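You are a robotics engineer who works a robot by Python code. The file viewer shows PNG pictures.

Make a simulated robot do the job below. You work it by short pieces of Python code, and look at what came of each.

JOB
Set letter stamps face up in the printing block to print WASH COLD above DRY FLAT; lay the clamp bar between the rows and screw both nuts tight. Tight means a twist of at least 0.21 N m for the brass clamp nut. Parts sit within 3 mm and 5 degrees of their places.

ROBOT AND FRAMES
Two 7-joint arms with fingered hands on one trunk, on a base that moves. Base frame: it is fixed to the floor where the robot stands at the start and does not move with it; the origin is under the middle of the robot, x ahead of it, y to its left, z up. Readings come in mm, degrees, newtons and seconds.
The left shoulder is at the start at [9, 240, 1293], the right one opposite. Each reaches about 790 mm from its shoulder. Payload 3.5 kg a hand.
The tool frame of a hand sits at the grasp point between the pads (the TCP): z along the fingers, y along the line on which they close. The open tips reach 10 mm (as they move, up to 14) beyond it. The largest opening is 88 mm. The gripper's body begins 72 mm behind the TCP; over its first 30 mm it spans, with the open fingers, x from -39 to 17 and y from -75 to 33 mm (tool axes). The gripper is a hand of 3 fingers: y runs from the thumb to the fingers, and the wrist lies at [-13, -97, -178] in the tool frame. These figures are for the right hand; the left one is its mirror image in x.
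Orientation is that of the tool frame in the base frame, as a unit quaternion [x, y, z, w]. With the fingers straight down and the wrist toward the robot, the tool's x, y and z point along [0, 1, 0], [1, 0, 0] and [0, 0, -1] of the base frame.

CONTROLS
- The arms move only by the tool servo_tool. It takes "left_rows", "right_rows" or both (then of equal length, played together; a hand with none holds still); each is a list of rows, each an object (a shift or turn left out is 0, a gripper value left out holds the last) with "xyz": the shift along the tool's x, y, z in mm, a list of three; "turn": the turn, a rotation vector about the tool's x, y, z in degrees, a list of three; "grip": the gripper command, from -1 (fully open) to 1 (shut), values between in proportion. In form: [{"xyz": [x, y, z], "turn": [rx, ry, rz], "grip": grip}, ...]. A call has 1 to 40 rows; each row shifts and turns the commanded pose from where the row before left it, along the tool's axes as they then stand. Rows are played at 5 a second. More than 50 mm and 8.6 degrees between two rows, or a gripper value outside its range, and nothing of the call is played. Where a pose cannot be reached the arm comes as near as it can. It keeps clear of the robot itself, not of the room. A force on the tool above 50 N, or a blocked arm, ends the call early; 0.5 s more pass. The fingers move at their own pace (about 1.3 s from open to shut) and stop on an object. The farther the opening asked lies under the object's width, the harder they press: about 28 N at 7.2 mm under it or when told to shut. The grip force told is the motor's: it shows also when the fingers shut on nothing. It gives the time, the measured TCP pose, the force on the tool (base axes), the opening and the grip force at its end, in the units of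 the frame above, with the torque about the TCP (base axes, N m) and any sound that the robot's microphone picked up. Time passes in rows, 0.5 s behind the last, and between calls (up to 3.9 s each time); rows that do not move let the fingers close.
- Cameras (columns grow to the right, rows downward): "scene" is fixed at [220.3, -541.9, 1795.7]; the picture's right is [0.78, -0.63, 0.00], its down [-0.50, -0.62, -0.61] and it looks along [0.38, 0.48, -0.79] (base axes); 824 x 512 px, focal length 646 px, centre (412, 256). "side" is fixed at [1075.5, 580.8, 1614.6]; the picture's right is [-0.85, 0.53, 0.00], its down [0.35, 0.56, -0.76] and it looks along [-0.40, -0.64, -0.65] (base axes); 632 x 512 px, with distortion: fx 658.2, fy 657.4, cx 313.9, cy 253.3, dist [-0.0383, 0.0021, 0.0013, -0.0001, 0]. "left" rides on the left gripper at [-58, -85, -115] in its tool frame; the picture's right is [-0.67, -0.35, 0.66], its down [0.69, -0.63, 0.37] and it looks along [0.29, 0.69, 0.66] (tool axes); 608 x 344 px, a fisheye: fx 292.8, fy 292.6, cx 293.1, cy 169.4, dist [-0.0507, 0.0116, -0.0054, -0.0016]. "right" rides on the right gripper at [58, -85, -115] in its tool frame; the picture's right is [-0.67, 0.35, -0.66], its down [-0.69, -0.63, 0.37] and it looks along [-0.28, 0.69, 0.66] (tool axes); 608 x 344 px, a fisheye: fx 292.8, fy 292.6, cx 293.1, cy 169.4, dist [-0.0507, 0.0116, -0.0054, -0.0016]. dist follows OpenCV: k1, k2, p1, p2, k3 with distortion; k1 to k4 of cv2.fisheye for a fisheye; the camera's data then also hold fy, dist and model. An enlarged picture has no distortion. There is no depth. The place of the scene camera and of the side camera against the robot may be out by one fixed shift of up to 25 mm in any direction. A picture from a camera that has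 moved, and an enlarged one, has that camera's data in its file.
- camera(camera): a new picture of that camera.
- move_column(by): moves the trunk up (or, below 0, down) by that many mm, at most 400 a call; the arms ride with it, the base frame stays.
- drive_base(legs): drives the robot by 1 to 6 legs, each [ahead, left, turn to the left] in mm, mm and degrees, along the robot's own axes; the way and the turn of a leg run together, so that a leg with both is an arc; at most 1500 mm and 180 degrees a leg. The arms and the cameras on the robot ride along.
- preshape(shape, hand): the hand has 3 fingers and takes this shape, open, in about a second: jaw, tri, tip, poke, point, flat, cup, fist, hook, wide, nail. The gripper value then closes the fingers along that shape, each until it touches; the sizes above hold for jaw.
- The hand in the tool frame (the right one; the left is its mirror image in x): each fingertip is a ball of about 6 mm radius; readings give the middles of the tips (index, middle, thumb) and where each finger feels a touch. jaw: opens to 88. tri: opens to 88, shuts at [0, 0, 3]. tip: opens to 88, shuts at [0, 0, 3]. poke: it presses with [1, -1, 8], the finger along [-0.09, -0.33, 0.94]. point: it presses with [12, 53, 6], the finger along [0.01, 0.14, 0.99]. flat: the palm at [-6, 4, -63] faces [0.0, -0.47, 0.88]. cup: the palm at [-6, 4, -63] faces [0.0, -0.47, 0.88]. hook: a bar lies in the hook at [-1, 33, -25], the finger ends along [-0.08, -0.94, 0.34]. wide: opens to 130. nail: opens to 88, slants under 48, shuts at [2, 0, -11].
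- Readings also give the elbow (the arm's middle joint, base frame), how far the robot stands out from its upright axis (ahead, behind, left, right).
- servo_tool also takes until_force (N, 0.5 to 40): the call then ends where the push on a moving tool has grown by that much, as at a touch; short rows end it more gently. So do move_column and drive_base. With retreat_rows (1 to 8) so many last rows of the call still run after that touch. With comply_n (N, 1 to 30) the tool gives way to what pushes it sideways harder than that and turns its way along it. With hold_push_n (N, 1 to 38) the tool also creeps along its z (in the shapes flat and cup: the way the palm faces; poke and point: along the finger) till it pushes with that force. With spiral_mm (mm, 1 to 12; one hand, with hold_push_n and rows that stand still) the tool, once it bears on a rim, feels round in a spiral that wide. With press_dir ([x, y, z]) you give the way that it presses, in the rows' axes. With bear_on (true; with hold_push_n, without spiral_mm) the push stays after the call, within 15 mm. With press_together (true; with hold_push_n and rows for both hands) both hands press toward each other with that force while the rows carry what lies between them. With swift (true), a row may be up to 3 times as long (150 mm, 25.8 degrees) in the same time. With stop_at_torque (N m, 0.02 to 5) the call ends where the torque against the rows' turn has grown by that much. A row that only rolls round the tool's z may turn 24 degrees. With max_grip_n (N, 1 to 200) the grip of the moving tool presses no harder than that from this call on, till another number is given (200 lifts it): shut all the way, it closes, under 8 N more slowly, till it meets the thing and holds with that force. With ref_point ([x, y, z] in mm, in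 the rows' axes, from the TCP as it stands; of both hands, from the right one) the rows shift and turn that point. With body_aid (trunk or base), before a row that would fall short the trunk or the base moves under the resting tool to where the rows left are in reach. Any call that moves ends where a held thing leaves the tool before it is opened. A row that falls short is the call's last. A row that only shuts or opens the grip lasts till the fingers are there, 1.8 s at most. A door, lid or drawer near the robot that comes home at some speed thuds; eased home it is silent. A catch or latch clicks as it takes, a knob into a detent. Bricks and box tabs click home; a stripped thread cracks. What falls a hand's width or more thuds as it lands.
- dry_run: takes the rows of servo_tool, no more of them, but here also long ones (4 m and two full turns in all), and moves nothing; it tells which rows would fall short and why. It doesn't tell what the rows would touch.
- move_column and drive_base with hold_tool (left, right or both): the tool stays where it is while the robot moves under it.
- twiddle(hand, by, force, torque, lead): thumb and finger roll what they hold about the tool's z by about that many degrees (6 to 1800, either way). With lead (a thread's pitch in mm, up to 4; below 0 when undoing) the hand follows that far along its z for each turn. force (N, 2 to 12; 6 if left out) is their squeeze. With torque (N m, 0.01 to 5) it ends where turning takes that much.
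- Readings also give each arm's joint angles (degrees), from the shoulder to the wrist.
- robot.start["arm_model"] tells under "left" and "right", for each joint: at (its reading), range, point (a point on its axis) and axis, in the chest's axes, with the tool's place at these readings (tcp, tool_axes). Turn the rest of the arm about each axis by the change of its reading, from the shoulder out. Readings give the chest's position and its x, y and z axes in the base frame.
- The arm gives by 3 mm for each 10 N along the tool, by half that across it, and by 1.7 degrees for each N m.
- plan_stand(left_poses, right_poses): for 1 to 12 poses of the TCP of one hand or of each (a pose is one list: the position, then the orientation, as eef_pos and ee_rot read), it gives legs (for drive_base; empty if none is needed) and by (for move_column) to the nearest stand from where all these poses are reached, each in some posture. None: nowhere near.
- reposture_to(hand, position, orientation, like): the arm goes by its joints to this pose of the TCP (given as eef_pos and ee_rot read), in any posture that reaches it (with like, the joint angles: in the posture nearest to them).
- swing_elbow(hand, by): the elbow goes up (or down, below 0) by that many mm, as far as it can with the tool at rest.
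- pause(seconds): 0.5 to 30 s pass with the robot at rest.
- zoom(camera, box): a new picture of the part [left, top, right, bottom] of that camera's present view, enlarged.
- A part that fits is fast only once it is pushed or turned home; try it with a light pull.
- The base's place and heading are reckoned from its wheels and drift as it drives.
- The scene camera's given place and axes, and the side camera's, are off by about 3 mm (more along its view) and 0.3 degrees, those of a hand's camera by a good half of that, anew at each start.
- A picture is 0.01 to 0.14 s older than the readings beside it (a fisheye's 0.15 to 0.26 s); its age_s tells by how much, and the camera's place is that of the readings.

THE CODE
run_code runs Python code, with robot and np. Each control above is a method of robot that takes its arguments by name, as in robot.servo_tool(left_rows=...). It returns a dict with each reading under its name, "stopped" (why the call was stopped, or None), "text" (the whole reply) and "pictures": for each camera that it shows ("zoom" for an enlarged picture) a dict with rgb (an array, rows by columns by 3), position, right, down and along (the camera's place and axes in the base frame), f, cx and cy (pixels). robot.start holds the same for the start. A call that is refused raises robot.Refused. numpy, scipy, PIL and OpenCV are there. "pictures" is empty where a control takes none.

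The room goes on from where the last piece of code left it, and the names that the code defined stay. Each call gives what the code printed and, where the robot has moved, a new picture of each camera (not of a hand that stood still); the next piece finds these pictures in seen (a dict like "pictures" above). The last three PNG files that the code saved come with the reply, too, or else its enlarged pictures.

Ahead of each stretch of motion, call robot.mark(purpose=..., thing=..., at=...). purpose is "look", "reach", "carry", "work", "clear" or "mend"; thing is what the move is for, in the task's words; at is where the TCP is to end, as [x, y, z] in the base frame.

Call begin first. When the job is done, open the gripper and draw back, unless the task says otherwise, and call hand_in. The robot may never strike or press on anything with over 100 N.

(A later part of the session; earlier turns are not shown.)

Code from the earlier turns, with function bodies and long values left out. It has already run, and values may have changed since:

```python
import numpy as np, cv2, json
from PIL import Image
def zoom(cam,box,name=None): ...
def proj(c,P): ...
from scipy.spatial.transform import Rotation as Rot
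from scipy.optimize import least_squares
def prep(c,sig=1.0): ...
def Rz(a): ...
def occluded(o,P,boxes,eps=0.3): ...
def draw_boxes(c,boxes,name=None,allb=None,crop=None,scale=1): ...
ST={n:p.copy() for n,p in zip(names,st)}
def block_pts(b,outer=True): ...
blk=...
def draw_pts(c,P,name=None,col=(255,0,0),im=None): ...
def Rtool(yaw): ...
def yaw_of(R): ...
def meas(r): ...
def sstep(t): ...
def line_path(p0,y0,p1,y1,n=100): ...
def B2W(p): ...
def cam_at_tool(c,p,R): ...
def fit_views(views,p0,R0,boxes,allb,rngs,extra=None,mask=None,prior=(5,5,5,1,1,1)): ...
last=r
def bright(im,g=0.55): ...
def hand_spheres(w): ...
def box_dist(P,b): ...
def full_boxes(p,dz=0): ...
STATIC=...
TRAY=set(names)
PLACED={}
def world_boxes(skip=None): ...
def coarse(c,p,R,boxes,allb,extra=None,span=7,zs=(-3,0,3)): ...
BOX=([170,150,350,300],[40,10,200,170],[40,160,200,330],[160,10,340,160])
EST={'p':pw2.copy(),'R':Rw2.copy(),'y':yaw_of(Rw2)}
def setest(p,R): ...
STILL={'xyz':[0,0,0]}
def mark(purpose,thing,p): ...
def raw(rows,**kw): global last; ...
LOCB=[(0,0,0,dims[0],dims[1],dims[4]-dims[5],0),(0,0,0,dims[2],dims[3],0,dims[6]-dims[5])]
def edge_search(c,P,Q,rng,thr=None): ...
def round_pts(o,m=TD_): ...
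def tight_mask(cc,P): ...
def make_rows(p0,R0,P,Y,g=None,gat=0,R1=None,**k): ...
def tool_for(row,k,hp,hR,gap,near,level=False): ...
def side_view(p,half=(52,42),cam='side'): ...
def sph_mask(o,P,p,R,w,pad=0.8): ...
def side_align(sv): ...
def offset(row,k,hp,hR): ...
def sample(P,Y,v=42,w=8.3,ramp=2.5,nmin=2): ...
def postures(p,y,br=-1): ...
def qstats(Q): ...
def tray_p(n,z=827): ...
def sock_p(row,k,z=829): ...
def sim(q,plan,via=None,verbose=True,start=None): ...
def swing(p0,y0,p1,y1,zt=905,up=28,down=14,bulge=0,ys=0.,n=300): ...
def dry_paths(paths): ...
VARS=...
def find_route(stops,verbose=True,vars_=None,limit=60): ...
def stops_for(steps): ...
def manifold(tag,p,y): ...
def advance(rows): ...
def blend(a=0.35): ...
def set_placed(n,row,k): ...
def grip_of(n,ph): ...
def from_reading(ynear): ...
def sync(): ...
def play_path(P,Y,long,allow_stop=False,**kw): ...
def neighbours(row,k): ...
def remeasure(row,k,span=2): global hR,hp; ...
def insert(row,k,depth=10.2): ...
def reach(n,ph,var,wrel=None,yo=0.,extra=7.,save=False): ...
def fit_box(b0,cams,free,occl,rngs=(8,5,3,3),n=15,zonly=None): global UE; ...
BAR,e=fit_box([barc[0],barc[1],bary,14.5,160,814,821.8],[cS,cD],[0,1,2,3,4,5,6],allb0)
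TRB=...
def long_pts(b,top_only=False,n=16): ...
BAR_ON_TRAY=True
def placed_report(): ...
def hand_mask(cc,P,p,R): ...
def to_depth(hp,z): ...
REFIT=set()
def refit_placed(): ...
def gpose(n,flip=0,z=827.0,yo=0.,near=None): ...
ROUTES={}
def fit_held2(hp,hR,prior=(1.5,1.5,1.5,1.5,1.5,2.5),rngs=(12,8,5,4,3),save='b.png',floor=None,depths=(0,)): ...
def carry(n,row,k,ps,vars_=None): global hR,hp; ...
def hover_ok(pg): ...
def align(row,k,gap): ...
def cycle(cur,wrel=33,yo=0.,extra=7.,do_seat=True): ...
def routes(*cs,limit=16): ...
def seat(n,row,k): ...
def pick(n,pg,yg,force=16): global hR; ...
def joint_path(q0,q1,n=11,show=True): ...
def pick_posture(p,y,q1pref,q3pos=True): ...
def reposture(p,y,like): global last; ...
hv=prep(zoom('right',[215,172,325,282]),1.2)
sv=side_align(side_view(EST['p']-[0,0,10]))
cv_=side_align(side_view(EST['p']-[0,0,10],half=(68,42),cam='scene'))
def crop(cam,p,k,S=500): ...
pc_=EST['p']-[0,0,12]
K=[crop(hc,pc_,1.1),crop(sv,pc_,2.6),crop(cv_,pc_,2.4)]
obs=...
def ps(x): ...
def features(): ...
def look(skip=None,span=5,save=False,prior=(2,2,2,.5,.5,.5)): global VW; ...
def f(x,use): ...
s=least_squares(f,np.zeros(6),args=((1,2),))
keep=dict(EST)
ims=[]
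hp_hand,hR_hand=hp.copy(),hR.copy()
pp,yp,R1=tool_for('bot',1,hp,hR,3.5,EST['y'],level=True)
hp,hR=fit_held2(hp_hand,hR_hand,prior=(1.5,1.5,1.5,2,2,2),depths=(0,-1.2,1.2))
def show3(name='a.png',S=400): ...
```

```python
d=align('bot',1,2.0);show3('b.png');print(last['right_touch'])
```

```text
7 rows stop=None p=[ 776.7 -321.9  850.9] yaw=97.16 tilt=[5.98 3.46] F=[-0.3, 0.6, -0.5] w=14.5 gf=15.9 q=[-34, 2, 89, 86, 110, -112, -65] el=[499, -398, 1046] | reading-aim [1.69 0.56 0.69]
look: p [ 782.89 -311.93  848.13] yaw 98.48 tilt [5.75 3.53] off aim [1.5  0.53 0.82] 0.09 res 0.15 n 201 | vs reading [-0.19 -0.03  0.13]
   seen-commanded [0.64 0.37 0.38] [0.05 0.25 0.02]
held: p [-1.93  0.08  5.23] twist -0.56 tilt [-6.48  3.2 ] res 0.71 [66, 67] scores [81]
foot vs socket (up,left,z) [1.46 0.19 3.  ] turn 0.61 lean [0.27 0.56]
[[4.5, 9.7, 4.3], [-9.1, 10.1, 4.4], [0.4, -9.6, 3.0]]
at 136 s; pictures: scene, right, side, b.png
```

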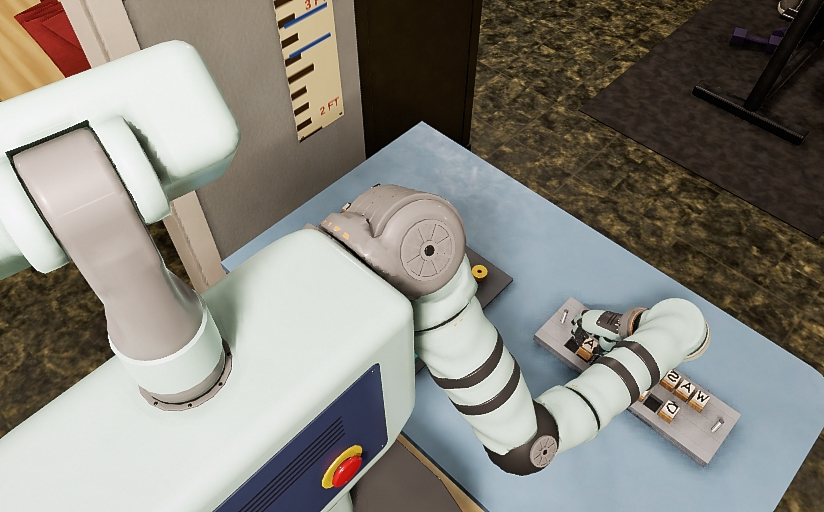

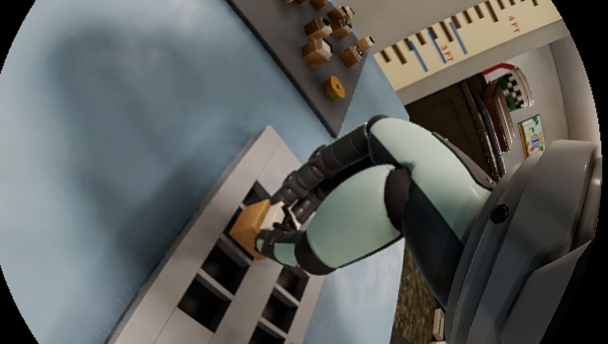

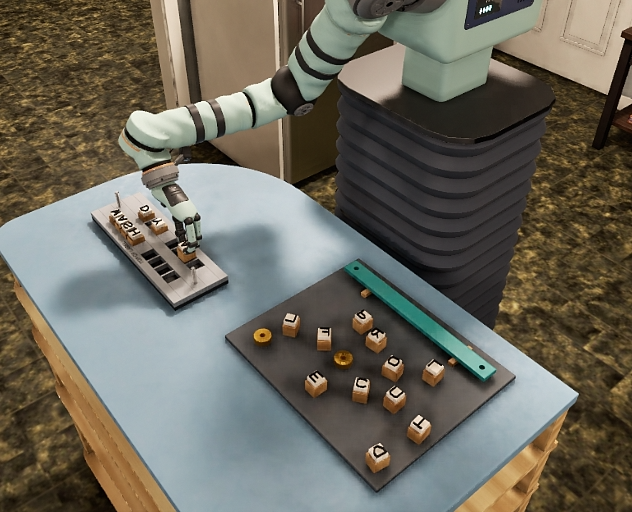

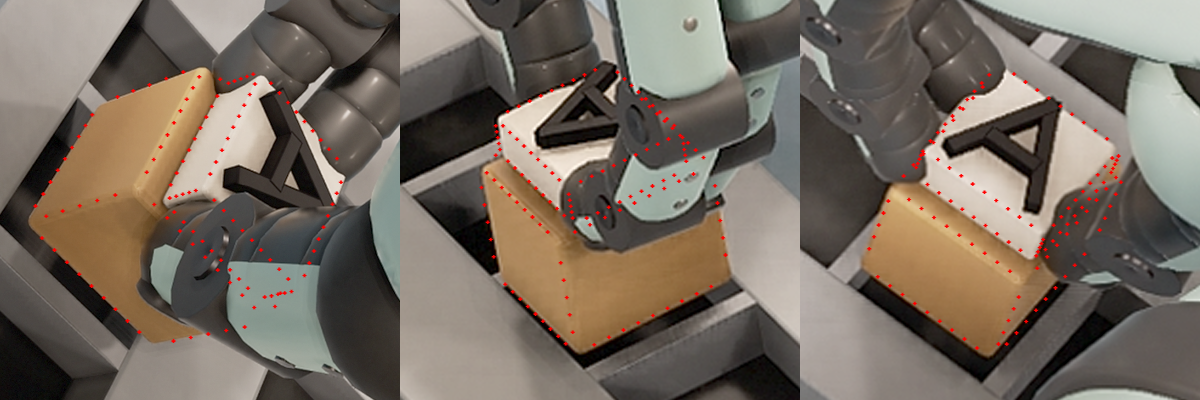

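```python
EST['p']=EST['p']+Rz(blk[2])@[-0.4,0.1,0]
d=insert('bot',1,9.8);show3('b.png');print(last.get('right_touch'))
```

```text
stop=stopped in row 6 (right hand): the force on the tool changed by as much as was asked; the commanded pose now lies on the row's line, as far along as the tool got p=[ 775.6 -323.2  847.3] yaw=96.85 tilt=[6.3  3.92] F=[-0.6, 0.4, 0.4] w=13.9 gf=15.9 q=[-34, 1, 89, 86, 110, -111, -66] el=[494, -395, 1045]
    {'right_touch': [[3.7, 9.6, 4.2], [-10.9, 11.4, 5.1], [-1.2, -9.7, 3.6]], 'stopped in row 6 (right hand)': "the force on the tool changed by as much as was asked; the commanded pose now lies on the row's line, as far along as the tool got"}
look: p [ 781.23 -312.45  845.09] yaw 97.99 tilt [6.29 4.04] off aim [-0.13  0.11  0.56] 0.11 res 0.14 n 189 | vs reading [-0.77  0.77  0.69]
look: p [ 781.23 -312.45  845.1 ] yaw 97.99 tilt [6.29 4.04] off aim [-0.   -0.01  0.01] -0.00 res 0.15 n 189 | vs reading [-0.77  0.76  0.7 ]
   seen-commanded [-0.   -0.01  0.01] [-0. -0. -0.]
held: p [-3.09 -0.14  5.76] twist 1.50 tilt [-7.77  3.4 ] res 0.51 [50, 48] scores [72]
foot vs socket (up,left,z) [ 0.74 -0.17 -0.4 ] turn 2.20 lean [1.   0.27]
[[3.7, 9.6, 4.2], [-10.9, 11.4, 5.1], [-1.2, -9.7, 3.6]]
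at 137 s; pictures: scene, right, side, b.png
```

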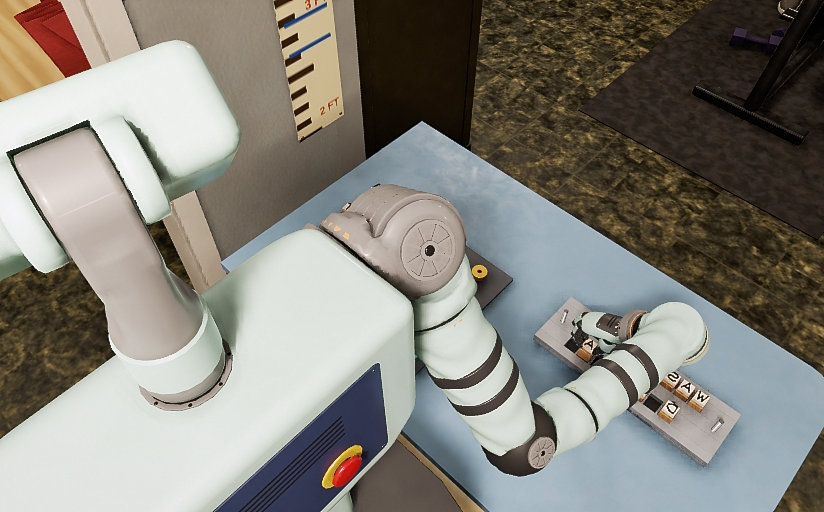

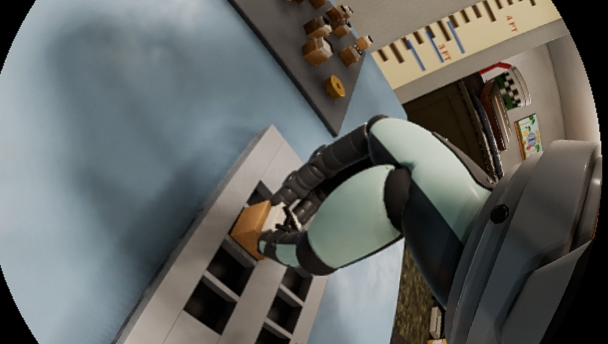

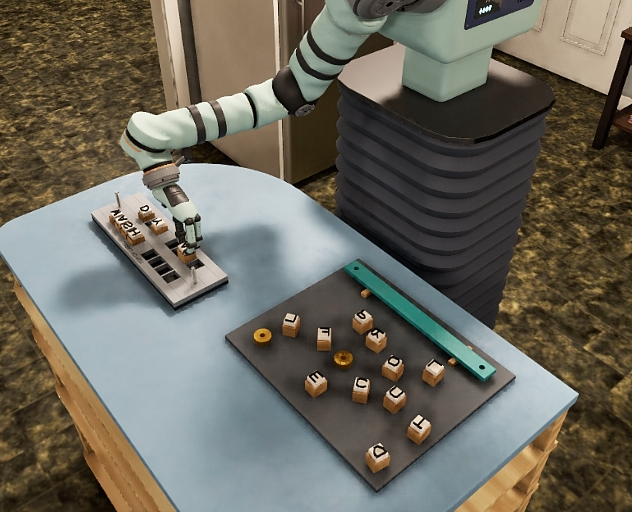

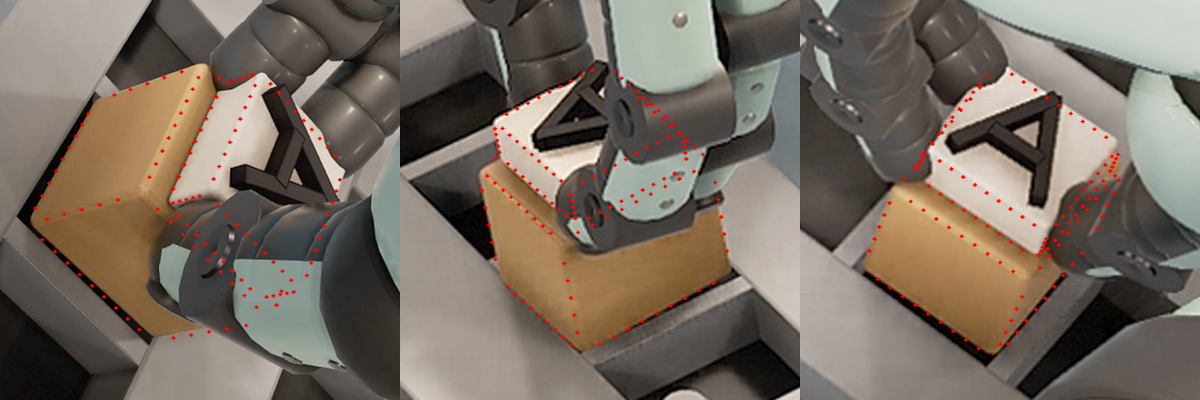

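```python
def fit_held3(hp,hR,prior=(1.5,1.5,1.5,2,2,2.5),rngs=(10,7,5,4,3),w=(1,2.2,2.2)):
    c=prep(zoom('right',[218,172,328,282]),1.2);c['thr']=2.0;pt,Rt=EST['p'],EST['R'];prior=np.array(prior);c0=cam_at_tool(c,np.zeros(3),np.eye(3))
    cams=[cam_at_tool(c,pt,Rt),side_align(side_view(pt)),side_align(side_view(pt,half=(68,42),cam='scene'))];x=np.zeros(6);others=world_boxes()
    def ps(x): return pt+Rt@(hp+x[:3]),Rt@Rot.from_rotvec(np.radians(x[3:])).as_matrix()@hR
    for rng in rngs:
        p,R=ps(x);D=[]
        for i,cam in enumerate(cams):
            if not w[i]: continue
            ow=np.array(cam['position']);o=R.T@(ow-p);P,T,Wt=round_pts(o);Pw=p+P@R.T
            m=~occluded(o,P,LOCB+[(0,0,0,8.5,8,7,9.8)],eps=0.6)&~occluded(ow,Pw,others,eps=-0.8)&(Pw[:,2]>blk[3]-0.5)
            m&=~(tight_mask(c0,(Pw-pt)@Rt) if i==0 else sph_mask(ow,Pw,pt,Rt,last['right_width']+1,0.2))
            Pm,Tm,Wm=P[m],T[m],Wt[m];tg,n,ok=edge_search(cam,p+Pm@R.T,p+(Pm+.3*Tm)@R.T,rng if i==0 else max(2,int(round(rng/2.2))))
            D.append((cam,Pm[ok],tg[ok],n[ok],Wm[ok]*w[i]))
        def g(x):
            p,R=ps(x);r=np.concatenate([((proj(cam,p+Pm@R.T)-tg)*n).sum(1)*Wm for cam,Pm,tg,n,Wm in D]);k=max(1.5,rng/3);return np.r_[np.sign(r)*k*np.sqrt(np.log1p((r/k)**2)),x/prior*2]
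        s=least_squares(g,x);x=s.x
    p,R=ps(x);print('res %.2f'%np.median(np.abs(s.fun)),[len(d[1]) for d in D]);return Rt.T@(p-pt),Rt.T@R
offset('bot',1,*fit_held3(hp,hR));a_=fit_held3(hp,hR,w=(0,2.2,2.2));offset('bot',1,*a_)
hp,hR=a_;show3('b.png')
```

```text
res 0.55 [56, 68, 69]
foot vs socket (up,left,z) [ 0.58  0.13 -0.14] turn 2.95 lean [1.63 0.54]
res 0.59 [70, 65]
foot vs socket (up,left,z) [ 0.64  0.09 -0.09] turn 2.62 lean [1.65 0.73]
at 137 s; pictures: b.png
```

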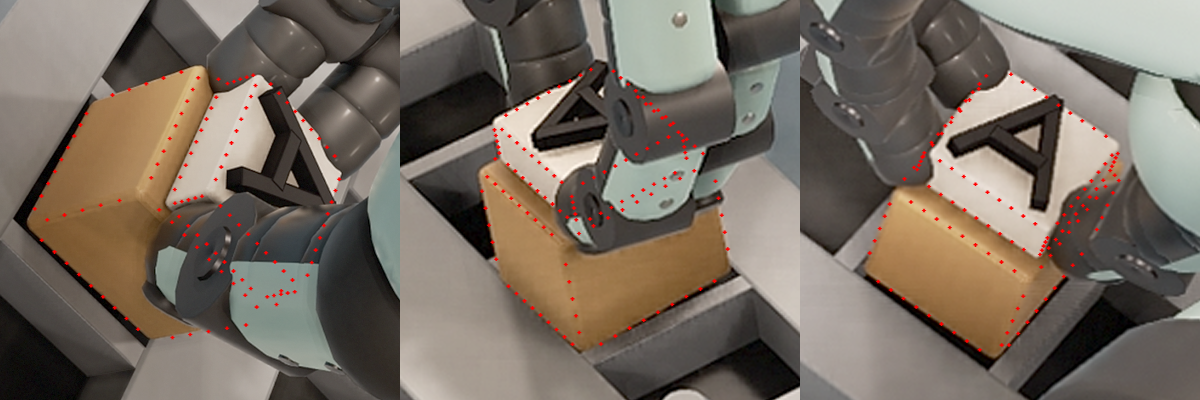

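```python
def reinsert(row,k,depth=9.8,lift=0.6):
    pp,yp,R1=tool_for(row,k,hp,hR,0,EST['y'],level=True);a=pp+[0,0,lift]
    rows=make_rows(EST['p'],EST['R'],*line_path(EST['p'],EST['y'],a,yp,30),R1=R1,v=3,w=1.6,ramp=1,nmin=2)
    w=np.array([.8,1,1.5,2.5,2.5,1.5,0.8]);dn=R1.T@[0,0,-1.];rows+=[{'xyz':(dn*d).round(3).tolist()} for d in w/w.sum()*(depth+lift)]
    z0=meas(last)[0][2];r=raw(rows+[dict(STILL)],until_force=4)
    if r['stopped']: EST.update(p=np.r_[a[:2],EST['p'][2]+meas(r)[0][2]-z0],R=R1,y=yp);look(span=2);sync()
    else: advance(rows);EST.update(p=pp-[0,0,depth],R=R1,y=yp)
    return remeasure(row,k)
mark('mend','letter stamp A',EST['p']-[0,0,10])
d=reinsert('bot',1);show3('b.png');print(last.get('right_touch'))
```

```text
stop=None p=[ 774.5 -323.7  837.7] yaw=94.21 tilt=[8.3  4.51] F=[-0.8, 0.6, 2.3] w=13.9 gf=15.9 q=[-32, -1, 91, 86, 108, -108, -69] el=[487, -391, 1043]
    {'right_touch': [[3.9, 9.8, 4.3], [-10.9, 10.3, 5.5], [-0.9, -9.8, 2.4]]}
look: p [ 779.68 -313.32  836.06] yaw 95.52 tilt [8.11 4.7 ] off aim [-0.15 -0.45  0.79] 0.07 res 0.13 n 186 | vs reading [-1.23  0.41  1.26]
   seen-commanded [-0.15 -0.45  0.79] [ 0.09 -0.08  0.06]
held: p [-3.    0.17  6.21] twist 2.20 tilt [-7.95  3.68] res 0.52 [45, 41] scores [64]
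foot vs socket (up,left,z) [-0.14 -0.4  -9.75] turn 0.34 lean [-0.57 -0.25]
[[3.9, 9.8, 4.3], [-10.9, 10.3, 5.5], [-0.9, -9.8, 2.4]]
at 140 s; pictures: scene, right, side, b.png
```

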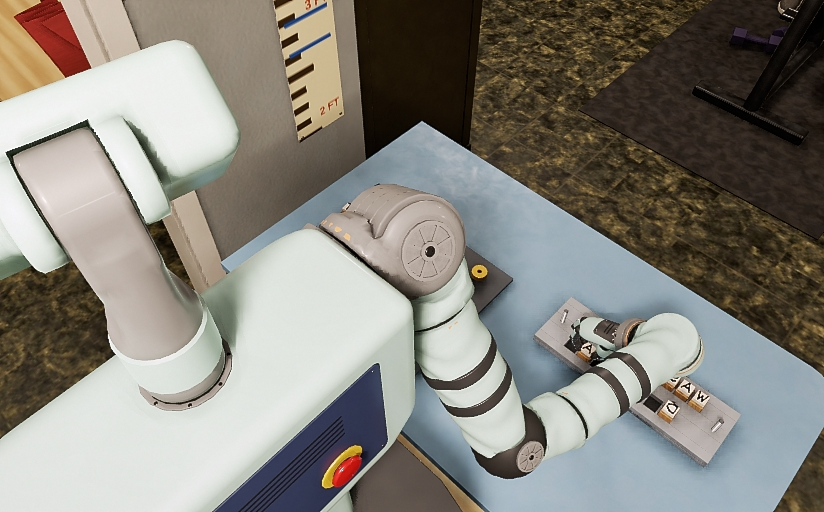

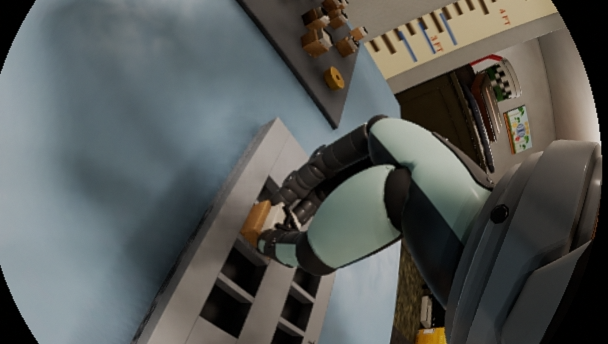

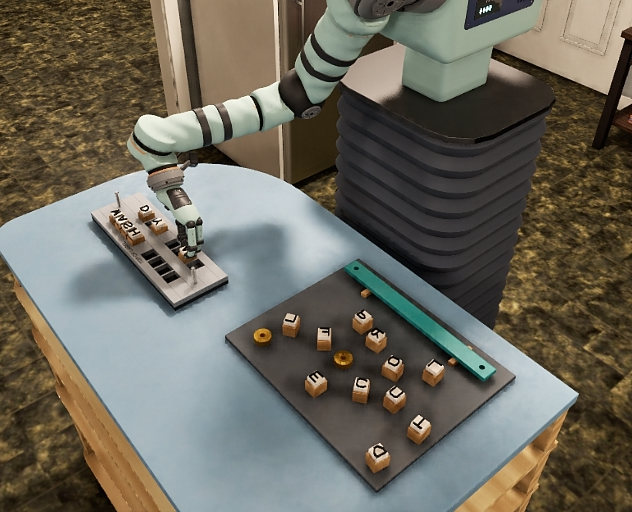

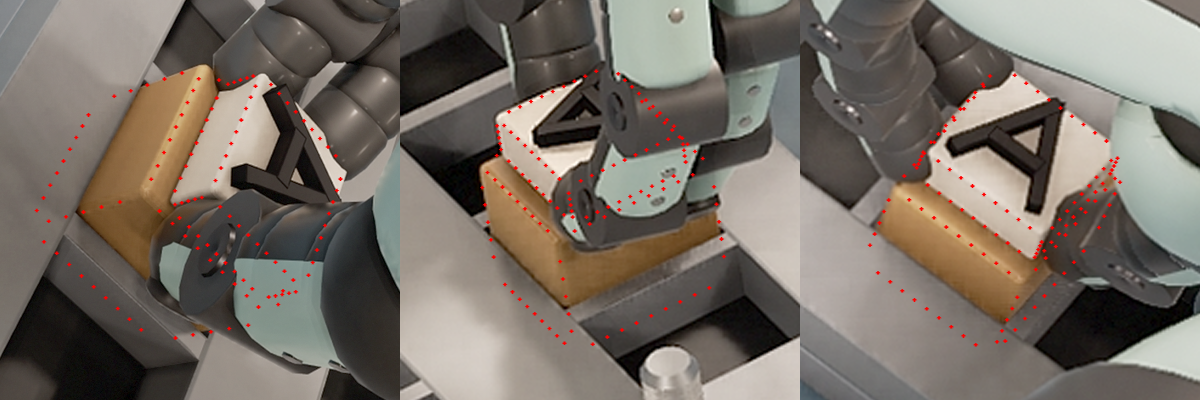

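```python
set_placed('A1','bot',1);PLACED['A1']=(PLACED['A1'][0],2.7)
GZ=825.8
def gpose(n,flip=0,z=None,yo=0.,near=None):
    y=ST[n][2]+flip
    if near is not None: y+=360*round((near-y)/360)
    return np.array([ST[n][0],ST[n][1],z or GZ])+Rtool(y)@[2,yo,0],y
def clear_pick(n,ph,extra=7,yo=0.,z=None):
    flip,w=grip_of(n,ph);p,y=gpose(n,flip,z,yo);R=Rtool(y);S=hand_spheres(w+extra-1);P=p+S[:,:3]@R.T;out={}
    for m,bs in [(m,full_boxes(ST[m])) for m in TRAY if m!=n]+list(STATIC.items()):
        d=min((box_dist(P,b)-S[:,3]).min() for b in bs)
        if d<5: out[m]=round(float(d),1)
    return out
print(clear_pick('R',98),clear_pick('R',98,6,1.2),clear_pick('F',48),clear_pick('L2',33),clear_pick('F',228),clear_pick('O',106),clear_pick('C',37),clear_pick('L1',7),clear_pick('T',8),clear_pick('D1',-9))
routes(('R',98,'bot',6,180),('F',48,'bot',3,180),('L2',33,'bot',2,180))
```

```text
{'P': -0.8} {'P': 0.6} {} {} {} {} {} {} {} {}
('R', 98, 'bot', 6, 180) route [{'bulge': None}, {'bulge': None}] 2 
('F', 48, 'bot', 3, 180) route [{'bulge': None}, {'bulge': None}] 2 
('L2', 33, 'bot', 2, 180) route [{'bulge': None}, {'bulge': None}] 2
at 140 s; pictures: scene, side
```

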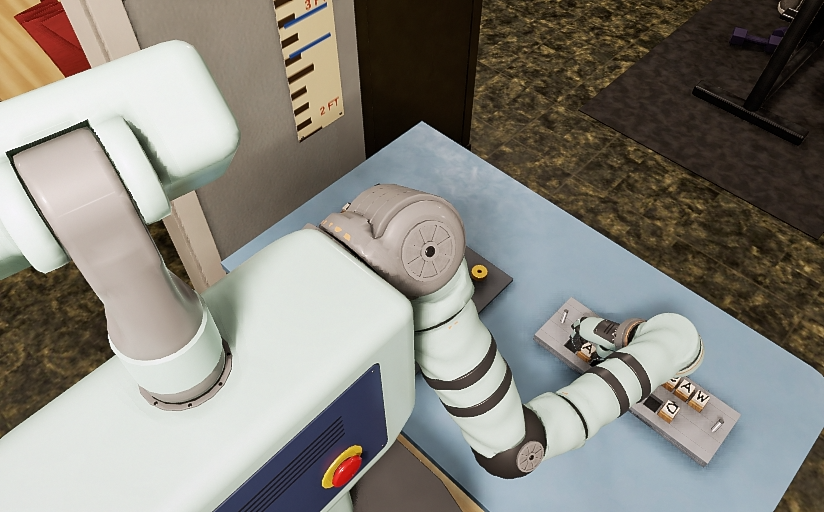

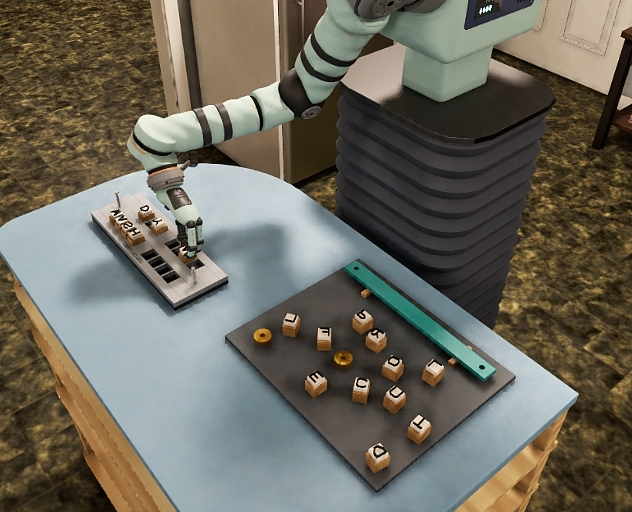

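```python
cur=('R',98,'bot',6,180)
pg,yg=reach('R',98,ROUTES[cur][0],wrel=32,yo=1.2,extra=6);refit_placed();hover_ok(pg)
pt=pg+[0,0,12];P,Y=line_path(EST['p'],EST['y'],pt,yg);s=np.linspace(0,1,100);P[:,:2]=EST['p'][:2]+np.outer(sstep(s/.6),pt[:2]-EST['p'][:2])
play_path(P,Y,False,skw=dict(v=7,ramp=1.5));look(span=3,save=True);blend(.25);print(EST['R'].T@(EST['p']-pt),last['right_fingertips'])
```

```text
stop=None p=[ 772.7 -325.5  840. ] yaw=94.20 tilt=[8.19 4.51] F=[0.5, 0.0, 0.2] w=31.7 gf=0.1 q=[-32, -1, 91, 86, 108, -108, -69] el=[488, -389, 1043]
16 rows stop=None p=[608.2  29.5 854.2] yaw=103.89 tilt=[0.34 0.04] F=[-0.2, 0.9, 0.3] w=31.4 gf=0.2 q=[-27, 14, 26, 116, 66, -77, -12] el=[546, -334, 1023] | reading-aim [ 0.82  1.7  -0.5 ]
look: p [608.6   36.33 850.57] yaw 104.93 tilt [-0.02  0.01] off aim [ 0.79  1.43 -1.23] -0.11 res 0.40 n 484 | vs reading [-0.03 -0.26 -0.73]
   seen-commanded [ 0.8   1.44 -1.23] [ 0.01  0.02 -0.12]
   D2 [ 0.04 -0.07] turn 0.7 dz 2.80;   Y [ 0.45 -0.24] turn -0.3 dz 2.78;   W [-0.43  0.35] turn 0.3 dz 2.74;   A2 [0.17 0.35] turn -0.3 dz 2.69;   S [ 0.4  -0.04] turn -0.1 dz 2.69;   H [0.31 0.06] turn 0.9 dz 2.64;   A1 [-0.22 -0.42] turn 0.5 dz 2.59;
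6 rows stop=None p=[608.3  28.1 841.7] yaw=103.89 tilt=[0.34 0.04] F=[0.3, -0.1, 0.0] w=31.4 gf=0.0 q=[-27, 13, 26, 114, 65, -74, -15] el=[544, -334, 1023] | reading-aim [0.94 0.3  1.  ]
look: p [607.96  34.66 838.16] yaw 104.93 tilt [0.08 0.03] off aim [ 0.15 -0.24  0.36] -0.11 res 0.43 n 428 | vs reading [-0.79 -0.53 -0.64]
   seen-commanded [ 0.66  0.7  -0.44] [ 0.04 -0.07 -0.18]
[-0.09 -0.27 -0.36] [[4.6, 22.3, 3.9], [-9.7, 21.9, 2.7], [-0.4, -22.4, 2.3]]
at 146 s; pictures: scene, right, side, a.png
```

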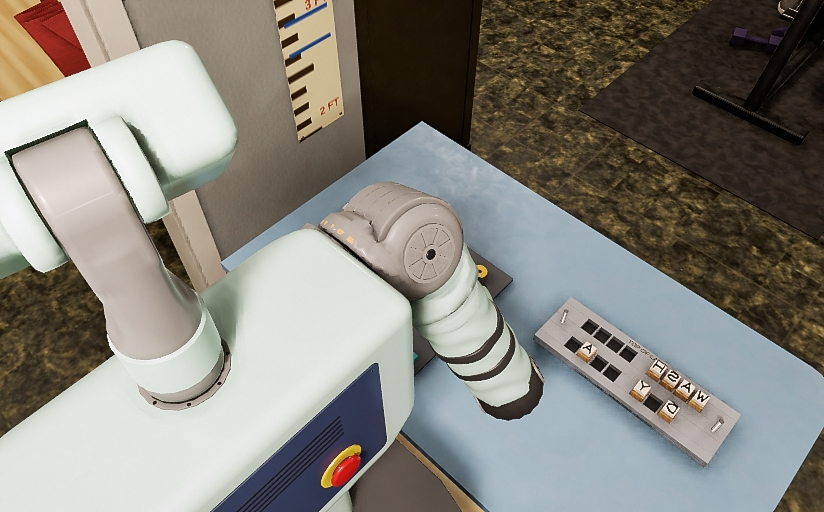

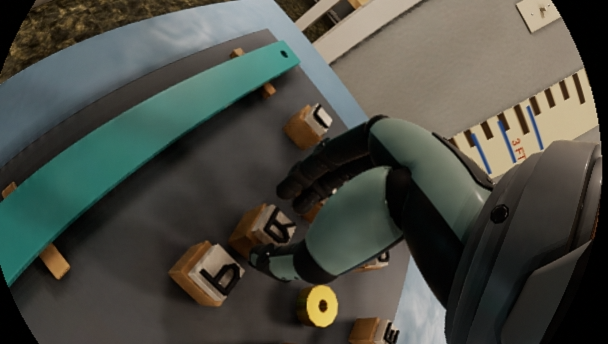

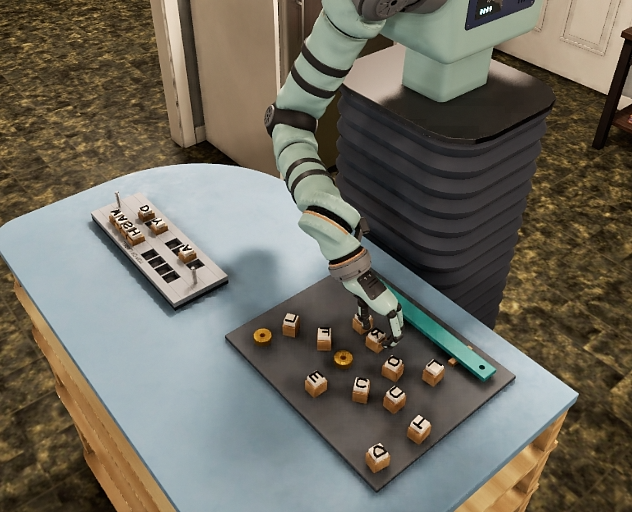

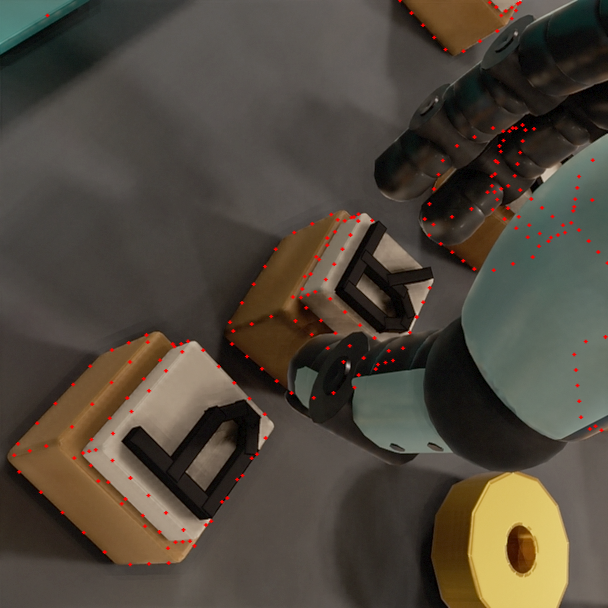

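```python
pick('R',pg,yg,force=11)
d=carry('R','bot',6,180);show3('b.png')
```

```text
7 rows stop=None p=[608.9  28.9 829.7] yaw=104.14 tilt=[ 0.01 -0.11] F=[0.6, 0.2, -0.1] w=22.6 gf=11.2 q=[-26, 13, 25, 112, 65, -73, -17] el=[541, -331, 1022] | reading-aim [1.53 1.11 1.  ]
   touch [[5.1, 12.0, 2.4], [-9.1, 11.7, 3.6], [0.1, -14.1, 2.1]]
look: p [608.1   34.43 826.34] yaw 105.20 tilt [-0.06 -0.12] off aim [ 0.29 -0.47  0.54] 0.16 res 0.43 n 299 | vs reading [-1.24 -1.57 -0.46]
   seen-commanded [0.8  0.07 0.21] [-0.09  0.01  0.03]
   as it stood [-1.83 -0.68 -1.61]
held: p [-1.88 -0.93 -1.84] twist 0.62 tilt [ 0.62 -0.12] res 0.57 [71, 96] scores [122, 120, 72]
{'bulge': None}
19 rows stop=None p=[ 790.3 -452.7  866.3] yaw=-174.65 tilt=[-0.25  0.07] F=[0.6, -0.7, -0.4] w=22.4 gf=10.8 q=[-52, 29, 57, 60, 120, -139, -125] el=[619, -439, 1148] | reading-aim [-0.84  0.5   0.09]
look: p [ 799.84 -441.59  865.1 ] yaw -173.47 tilt [-0.6 -0. ] off aim [0.09 1.36 1.79] -0.19 res 0.41 n 750 | vs reading [0.94 0.86 1.7 ]
   seen-commanded [0.09 1.36 1.79] [-0.    0.6  -0.19]
held: p [-1.48 -0.64 -1.57] twist -0.60 tilt [0.61 1.22] res 0.43 [71, 103] scores [138, 137, 138]
foot vs socket (up,left,z) [ 0.29  0.96 26.52] turn -1.40 lean [-0.63 -0.67]
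at 152 s; pictures: scene, right, side, b.png
```

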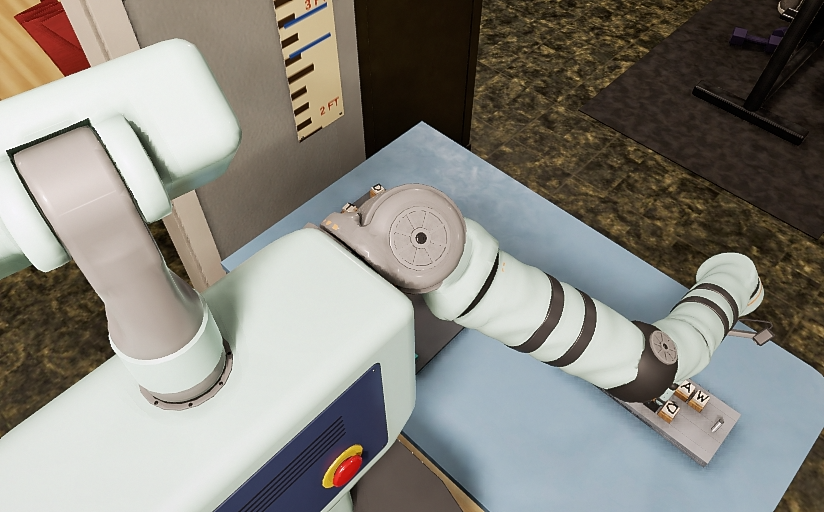

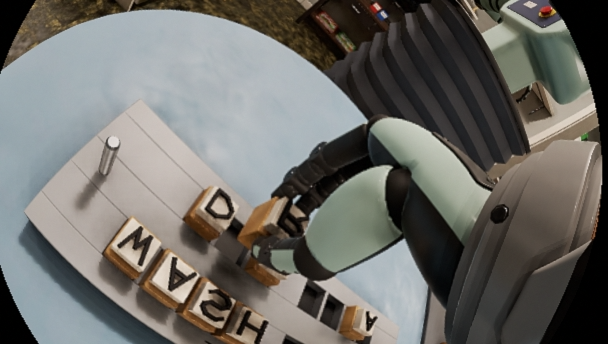

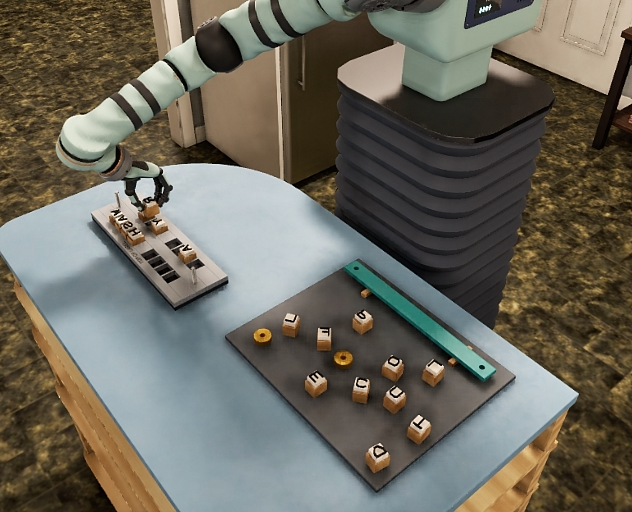

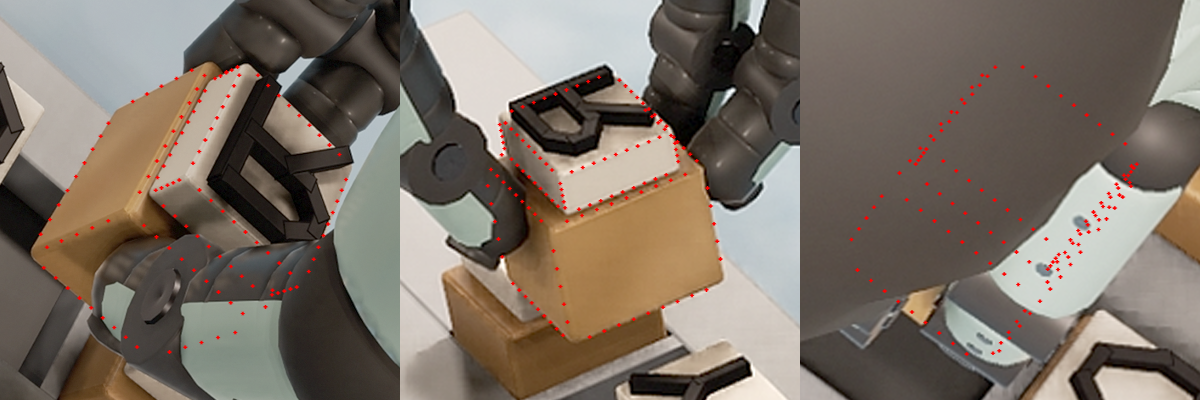

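```python
seat('R','bot',6)
routes(('F',48,'bot',3,180),('F',228,'bot',3,0),('L2',213,'bot',2,0),('O',106,'top',2,0))
```

```text
7 rows stop=None p=[ 792.  -455.3  841.9] yaw=-173.20 tilt=[-0.6  -0.85] F=[0.0, 0.2, -0.1] w=22.3 gf=10.9 q=[-48, 30, 57, 54, 112, -136, -131] el=[625, -420, 1134] | reading-aim [ 0.74 -2.7  -1.81]
look: p [ 800.37 -443.87  839.97] yaw -172.00 tilt [-0.75 -1.11] off aim [ 0.46 -1.55 -0.83] 0.08 res 0.42 n 606 | vs reading [-0.28  1.15  0.97]
   seen-commanded [ 0.36 -0.67  0.33] [-0.33  0.02 -0.03]
held: p [-1.46 -0.82 -1.99] twist -0.14 tilt [1.09 1.15] res 0.45 [62, 85] scores [115]
foot vs socket (up,left,z) [ 0.52 -1.56  1.78] turn 0.55 lean [-0.25 -0.1 ]
4 rows stop=None p=[ 791.9 -454.8  841.8] yaw=-173.84 tilt=[-0.61 -0.68] F=[0.1, 0.6, -0.3] w=22.1 gf=10.9 q=[-48, 30, 57, 54, 113, -136, -130] el=[620, -422, 1134] | reading-aim [ 0.82 -2.18 -0.9 ]
look: p [ 799.66 -442.35  840.06] yaw -172.46 tilt [-0.79 -1.05] off aim [-0.05 -0.01  0.26] 0.09 res 0.44 n 601 | vs reading [-0.88  2.17  1.16]
   seen-commanded [ 0.21 -0.51  0.5 ] [-0.07 -0.19  0.06]
held: p [-1.94 -0.86 -1.92] twist 1.42 tilt [0.49 1.42] res 0.52 [66, 84] scores [115]
foot vs socket (up,left,z) [0.17 0.3  1.79] turn 1.65 lean [-0.5   0.45]
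stop=None p=[ 791.9 -452.6  831.9] yaw=-175.06 tilt=[-1.11 -0.7 ] F=[-0.6, -0.1, 0.1] w=21.5 gf=11.6 q=[-46, 31, 58, 49, 110, -134, -133] el=[628, -410, 1130]
    {'right_touch': [[4.5, 11.8, 2.9], [-8.3, 12.0, 3.6], [-0.2, -13.9, 2.5]]}
look: p [ 799.94 -442.34  829.22] yaw -173.93 tilt [-1.31 -1.  ] off aim [0.27 0.45 0.53] 0.18 res 0.45 n 571 | vs reading [-0.56 -0.02  0.22]
   seen-commanded [0.46 0.06 0.91] [-0.41 -0.19  0.24]
held: p [-1.8  -0.92 -1.76] twist 1.01 tilt [0.36 1.46] res 0.45 [47, 51] scores [74]
foot vs socket (up,left,z) [ 0.38  0.09 -9.21] turn -0.22 lean [-0.03  0.49]
SEATED R
('F', 48, 'bot', 3, 180) route [{'bulge': None}, {'bulge': None}] 2 
('F', 228, 'bot', 3, 0) route [{'bulge': None}, {'bulge': None}] 2 
('L2', 213, 'bot', 2, 0) route [{'bulge': None}, {'bulge': None}] 2 
('O', 106, 'top', 2, 0) route [{'bulge': None}, {'bulge': None}] 2
at 157 s; pictures: scene, right, side, b.png
```

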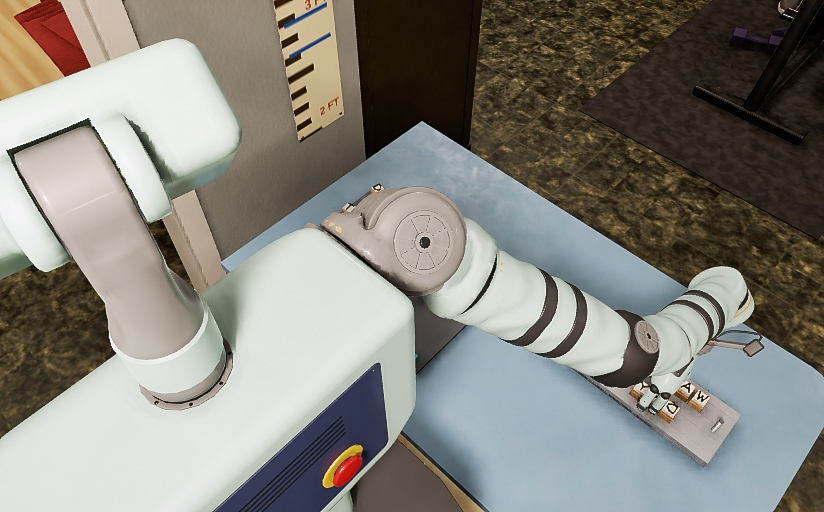

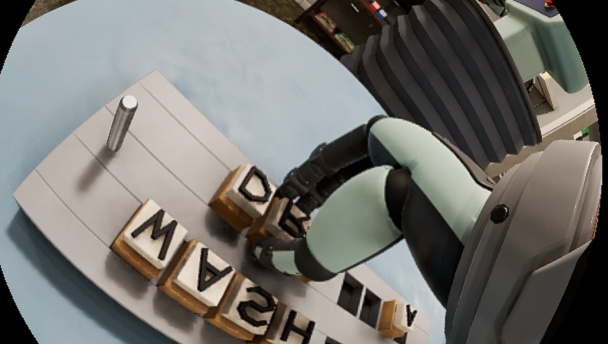

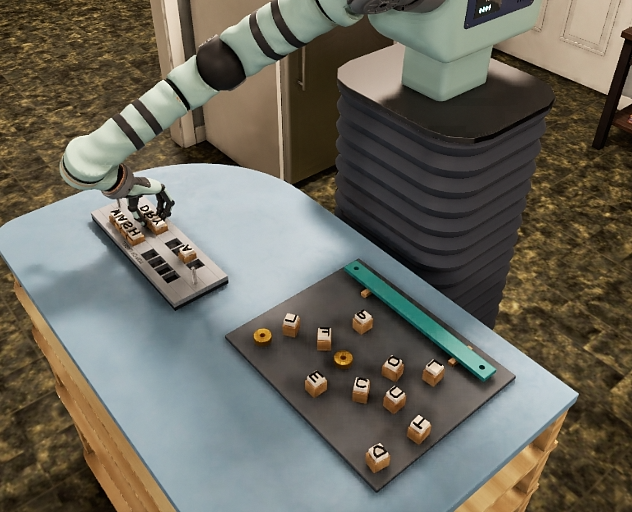

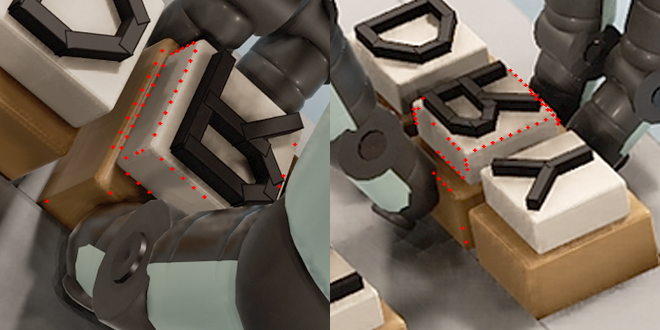

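```python
def cycle(cur,wrel=33,yo=0.,extra=7.,do_seat=True):
    n,ph,row,k,ps=cur;rt=ROUTES[cur]
    pg,yg=reach(n,ph,rt[0],wrel=wrel,yo=yo,extra=extra);refit_placed();hover_ok(pg)
    pick(n,pg,yg,force=11)
    d=carry(n,row,k,ps,vars_=[rt[1]]+[v for v in VARS[:6] if v!=rt[1]])
    if np.abs(d[:2]).max()>5.5 or np.linalg.norm(EST['p']-B2W(meas(last)[0]))>4.5 or FIT['score']<85: raise RuntimeError('check the hover')
    if do_seat: return seat(n,row,k)
FIT={}
import io,contextlib,re
_fh2=fit_held2
def fit_held2(*a,**k):
    b=io.StringIO()
    with contextlib.redirect_stdout(b): r=_fh2(*a,**k)
    t=b.getvalue();print(t,end='');FIT['score']=max(int(v) for v in re.search(r'scores \[(.*)\]',t).group(1).split(','));return r
cycle(('L2',213,'bot',2,0))
routes(('F',48,'bot',3,180))
```

```text
stop=None p=[ 790.7 -453.4  832.6] yaw=-174.90 tilt=[-1.1 -0.7] F=[-0.1, 0.3, 0.4] w=31.3 gf=0.0 q=[-46, 30, 58, 49, 111, -135, -133] el=[630, -412, 1131]
16 rows stop=None p=[709.9 -77.2 854.8] yaw=-140.57 tilt=[-0.1   0.05] F=[-0.2, 0.4, 1.0] w=30.9 gf=0.1 q=[-22, 49, 15, 87, 128, -137, -90] el=[692, -270, 1113] | reading-aim [ 2.44 -1.    0.1 ]
look: p [712.35 -66.6  853.16] yaw -139.25 tilt [-0.06 -0.6 ] off aim [2.66 0.78 1.36] 0.08 res 0.36 n 225 | vs reading [0.22 1.77 1.26]
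   seen-commanded [2.65 0.77 1.36] [-0.6   0.06  0.08]
   D2 [ 0.   -0.04] turn 0.9 dz 2.76;   Y [ 0.48 -0.22] turn -0.4 dz 2.75;   W [-0.41  0.36] turn 0.1 dz 2.74;   A2 [0.17 0.38] turn -0.5 dz 2.67;   S [ 0.38 -0.05] turn -0.1 dz 2.63;   H [0.32 0.06] turn 0.8 dz 2.62;   A1 [-0.21 -0.41] turn 0.4 dz 2.58;   R [0.02 0.38] turn 0.3 dz 2.65;
9 rows stop=None p=[706.8 -76.8 828.8] yaw=-140.57 tilt=[0.04 0.62] F=[-0.1, 0.5, -0.4] w=20.6 gf=11.1 q=[-20, 45, 15, 83, 122, -136, -93] el=[679, -266, 1094] | reading-aim [-0.67 -0.65  0.1 ]
   touch [[5.4, 11.7, 3.8], [-9.3, 12.3, 3.4], [-0.4, -14.6, 2.3]]
look: p [708.25 -67.73 825.95] yaw -139.70 tilt [-0.49 -0.33] off aim [-1.44 -0.36  0.15] -0.36 res 0.34 n 91 | vs reading [-0.77  0.29  0.05]
   seen-commanded [ 0.27 -0.05  1.03] [-0.72  0.53 -0.31]
   as it stood [-1.35 -1.3  -2.01]
held: p [-1.4  -1.11 -2.45] twist 1.16 tilt [-0.14  0.16] res 0.39 [68, 68] scores [112, 110, 109]
{'bulge': None}
32 rows stop=None p=[ 780.9 -346.9  863.4] yaw=5.10 tilt=[0.22 0.58] F=[0.4, 0.7, 0.2] w=19.2 gf=10.1 q=[-63, -4, 46, 113, 37, -48, 52] el=[444, -490, 1140] | reading-aim [-0.42 -0.65 -2.2 ]
look: p [ 787.3  -336.81  860.89] yaw 6.42 tilt [0.03 0.64] off aim [-0.82 -0.63 -1.82] 0.25 res 0.25 n 486 | vs reading [-0.4   0.01  0.39]
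   seen-commanded [-0.84 -0.64 -1.82] [ 0.64 -0.04  0.24]
held: p [-1.12 -0.41 -2.18] twist -0.36 tilt [1.29 0.64] res 0.56 [76, 97] scores [120, 75, 118]
foot vs socket (up,left,z) [-0.35 -0.6  22.91] turn -1.26 lean [0.55 0.65]
7 rows stop=None p=[ 781.2 -347.9  841.8] yaw=6.15 tilt=[0.89 1.51] F=[-0.1, -0.7, -0.1] w=19.3 gf=11.2 q=[-64, -2, 42, 108, 33, -41, 53] el=[454, -491, 1144] | reading-aim [ 0.64 -1.4  -1.3 ]
look: p [ 786.94 -337.31  839.94] yaw 7.53 tilt [0.72 1.53] off aim [-0.44 -0.89 -0.26] -0.14 res 0.24 n 392 | vs reading [-1.08  0.51  1.04]
   seen-commanded [-0.99 -1.16 -1.44] [ 0.59 -0.29  0.02]
held: p [-1.08 -0.44 -2.18] twist -0.04 tilt [1.21 0.55] res 0.54 [70, 87] scores [114]
foot vs socket (up,left,z) [-0.46 -0.71  1.94] turn 0.18 lean [-0.37 -0.21]
stop=None p=[ 781.7 -347.8  831.7] yaw=6.15 tilt=[0.67 1.09] F=[-0.8, 0.8, -0.4] w=19.4 gf=10.7 q=[-62, -2, 41, 106, 32, -41, 53] el=[455, -485, 1137]
    {'right_touch': [[5.0, 11.3, 4.1], [-9.8, 11.9, 3.0], [-0.3, -13.8, 3.5]]}
look: p [ 787.78 -336.56  829.33] yaw 7.53 tilt [0.44 1.26] off aim [ 0.35 -0.11  0.64] 0.18 res 0.26 n 332 | vs reading [-0.74  1.14  0.53]
   seen-commanded [-0.34 -0.89 -0.43] [ 0.42 -0.27  0.19]
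held: p [-1.2  -0.61 -2.37] twist 1.03 tilt [1.82 0.67] res 0.45 [54, 60] scores [84]
foot vs socket (up,left,z) [ 0.13 -0.52 -8.48] turn 1.25 lean [0.07 0.64]
SEATED L2
('F', 48, 'bot', 3, 180) route [{'bulge': None}, {'bulge': None}] 2
at 174 s; pictures: scene, right, side, b.png
```

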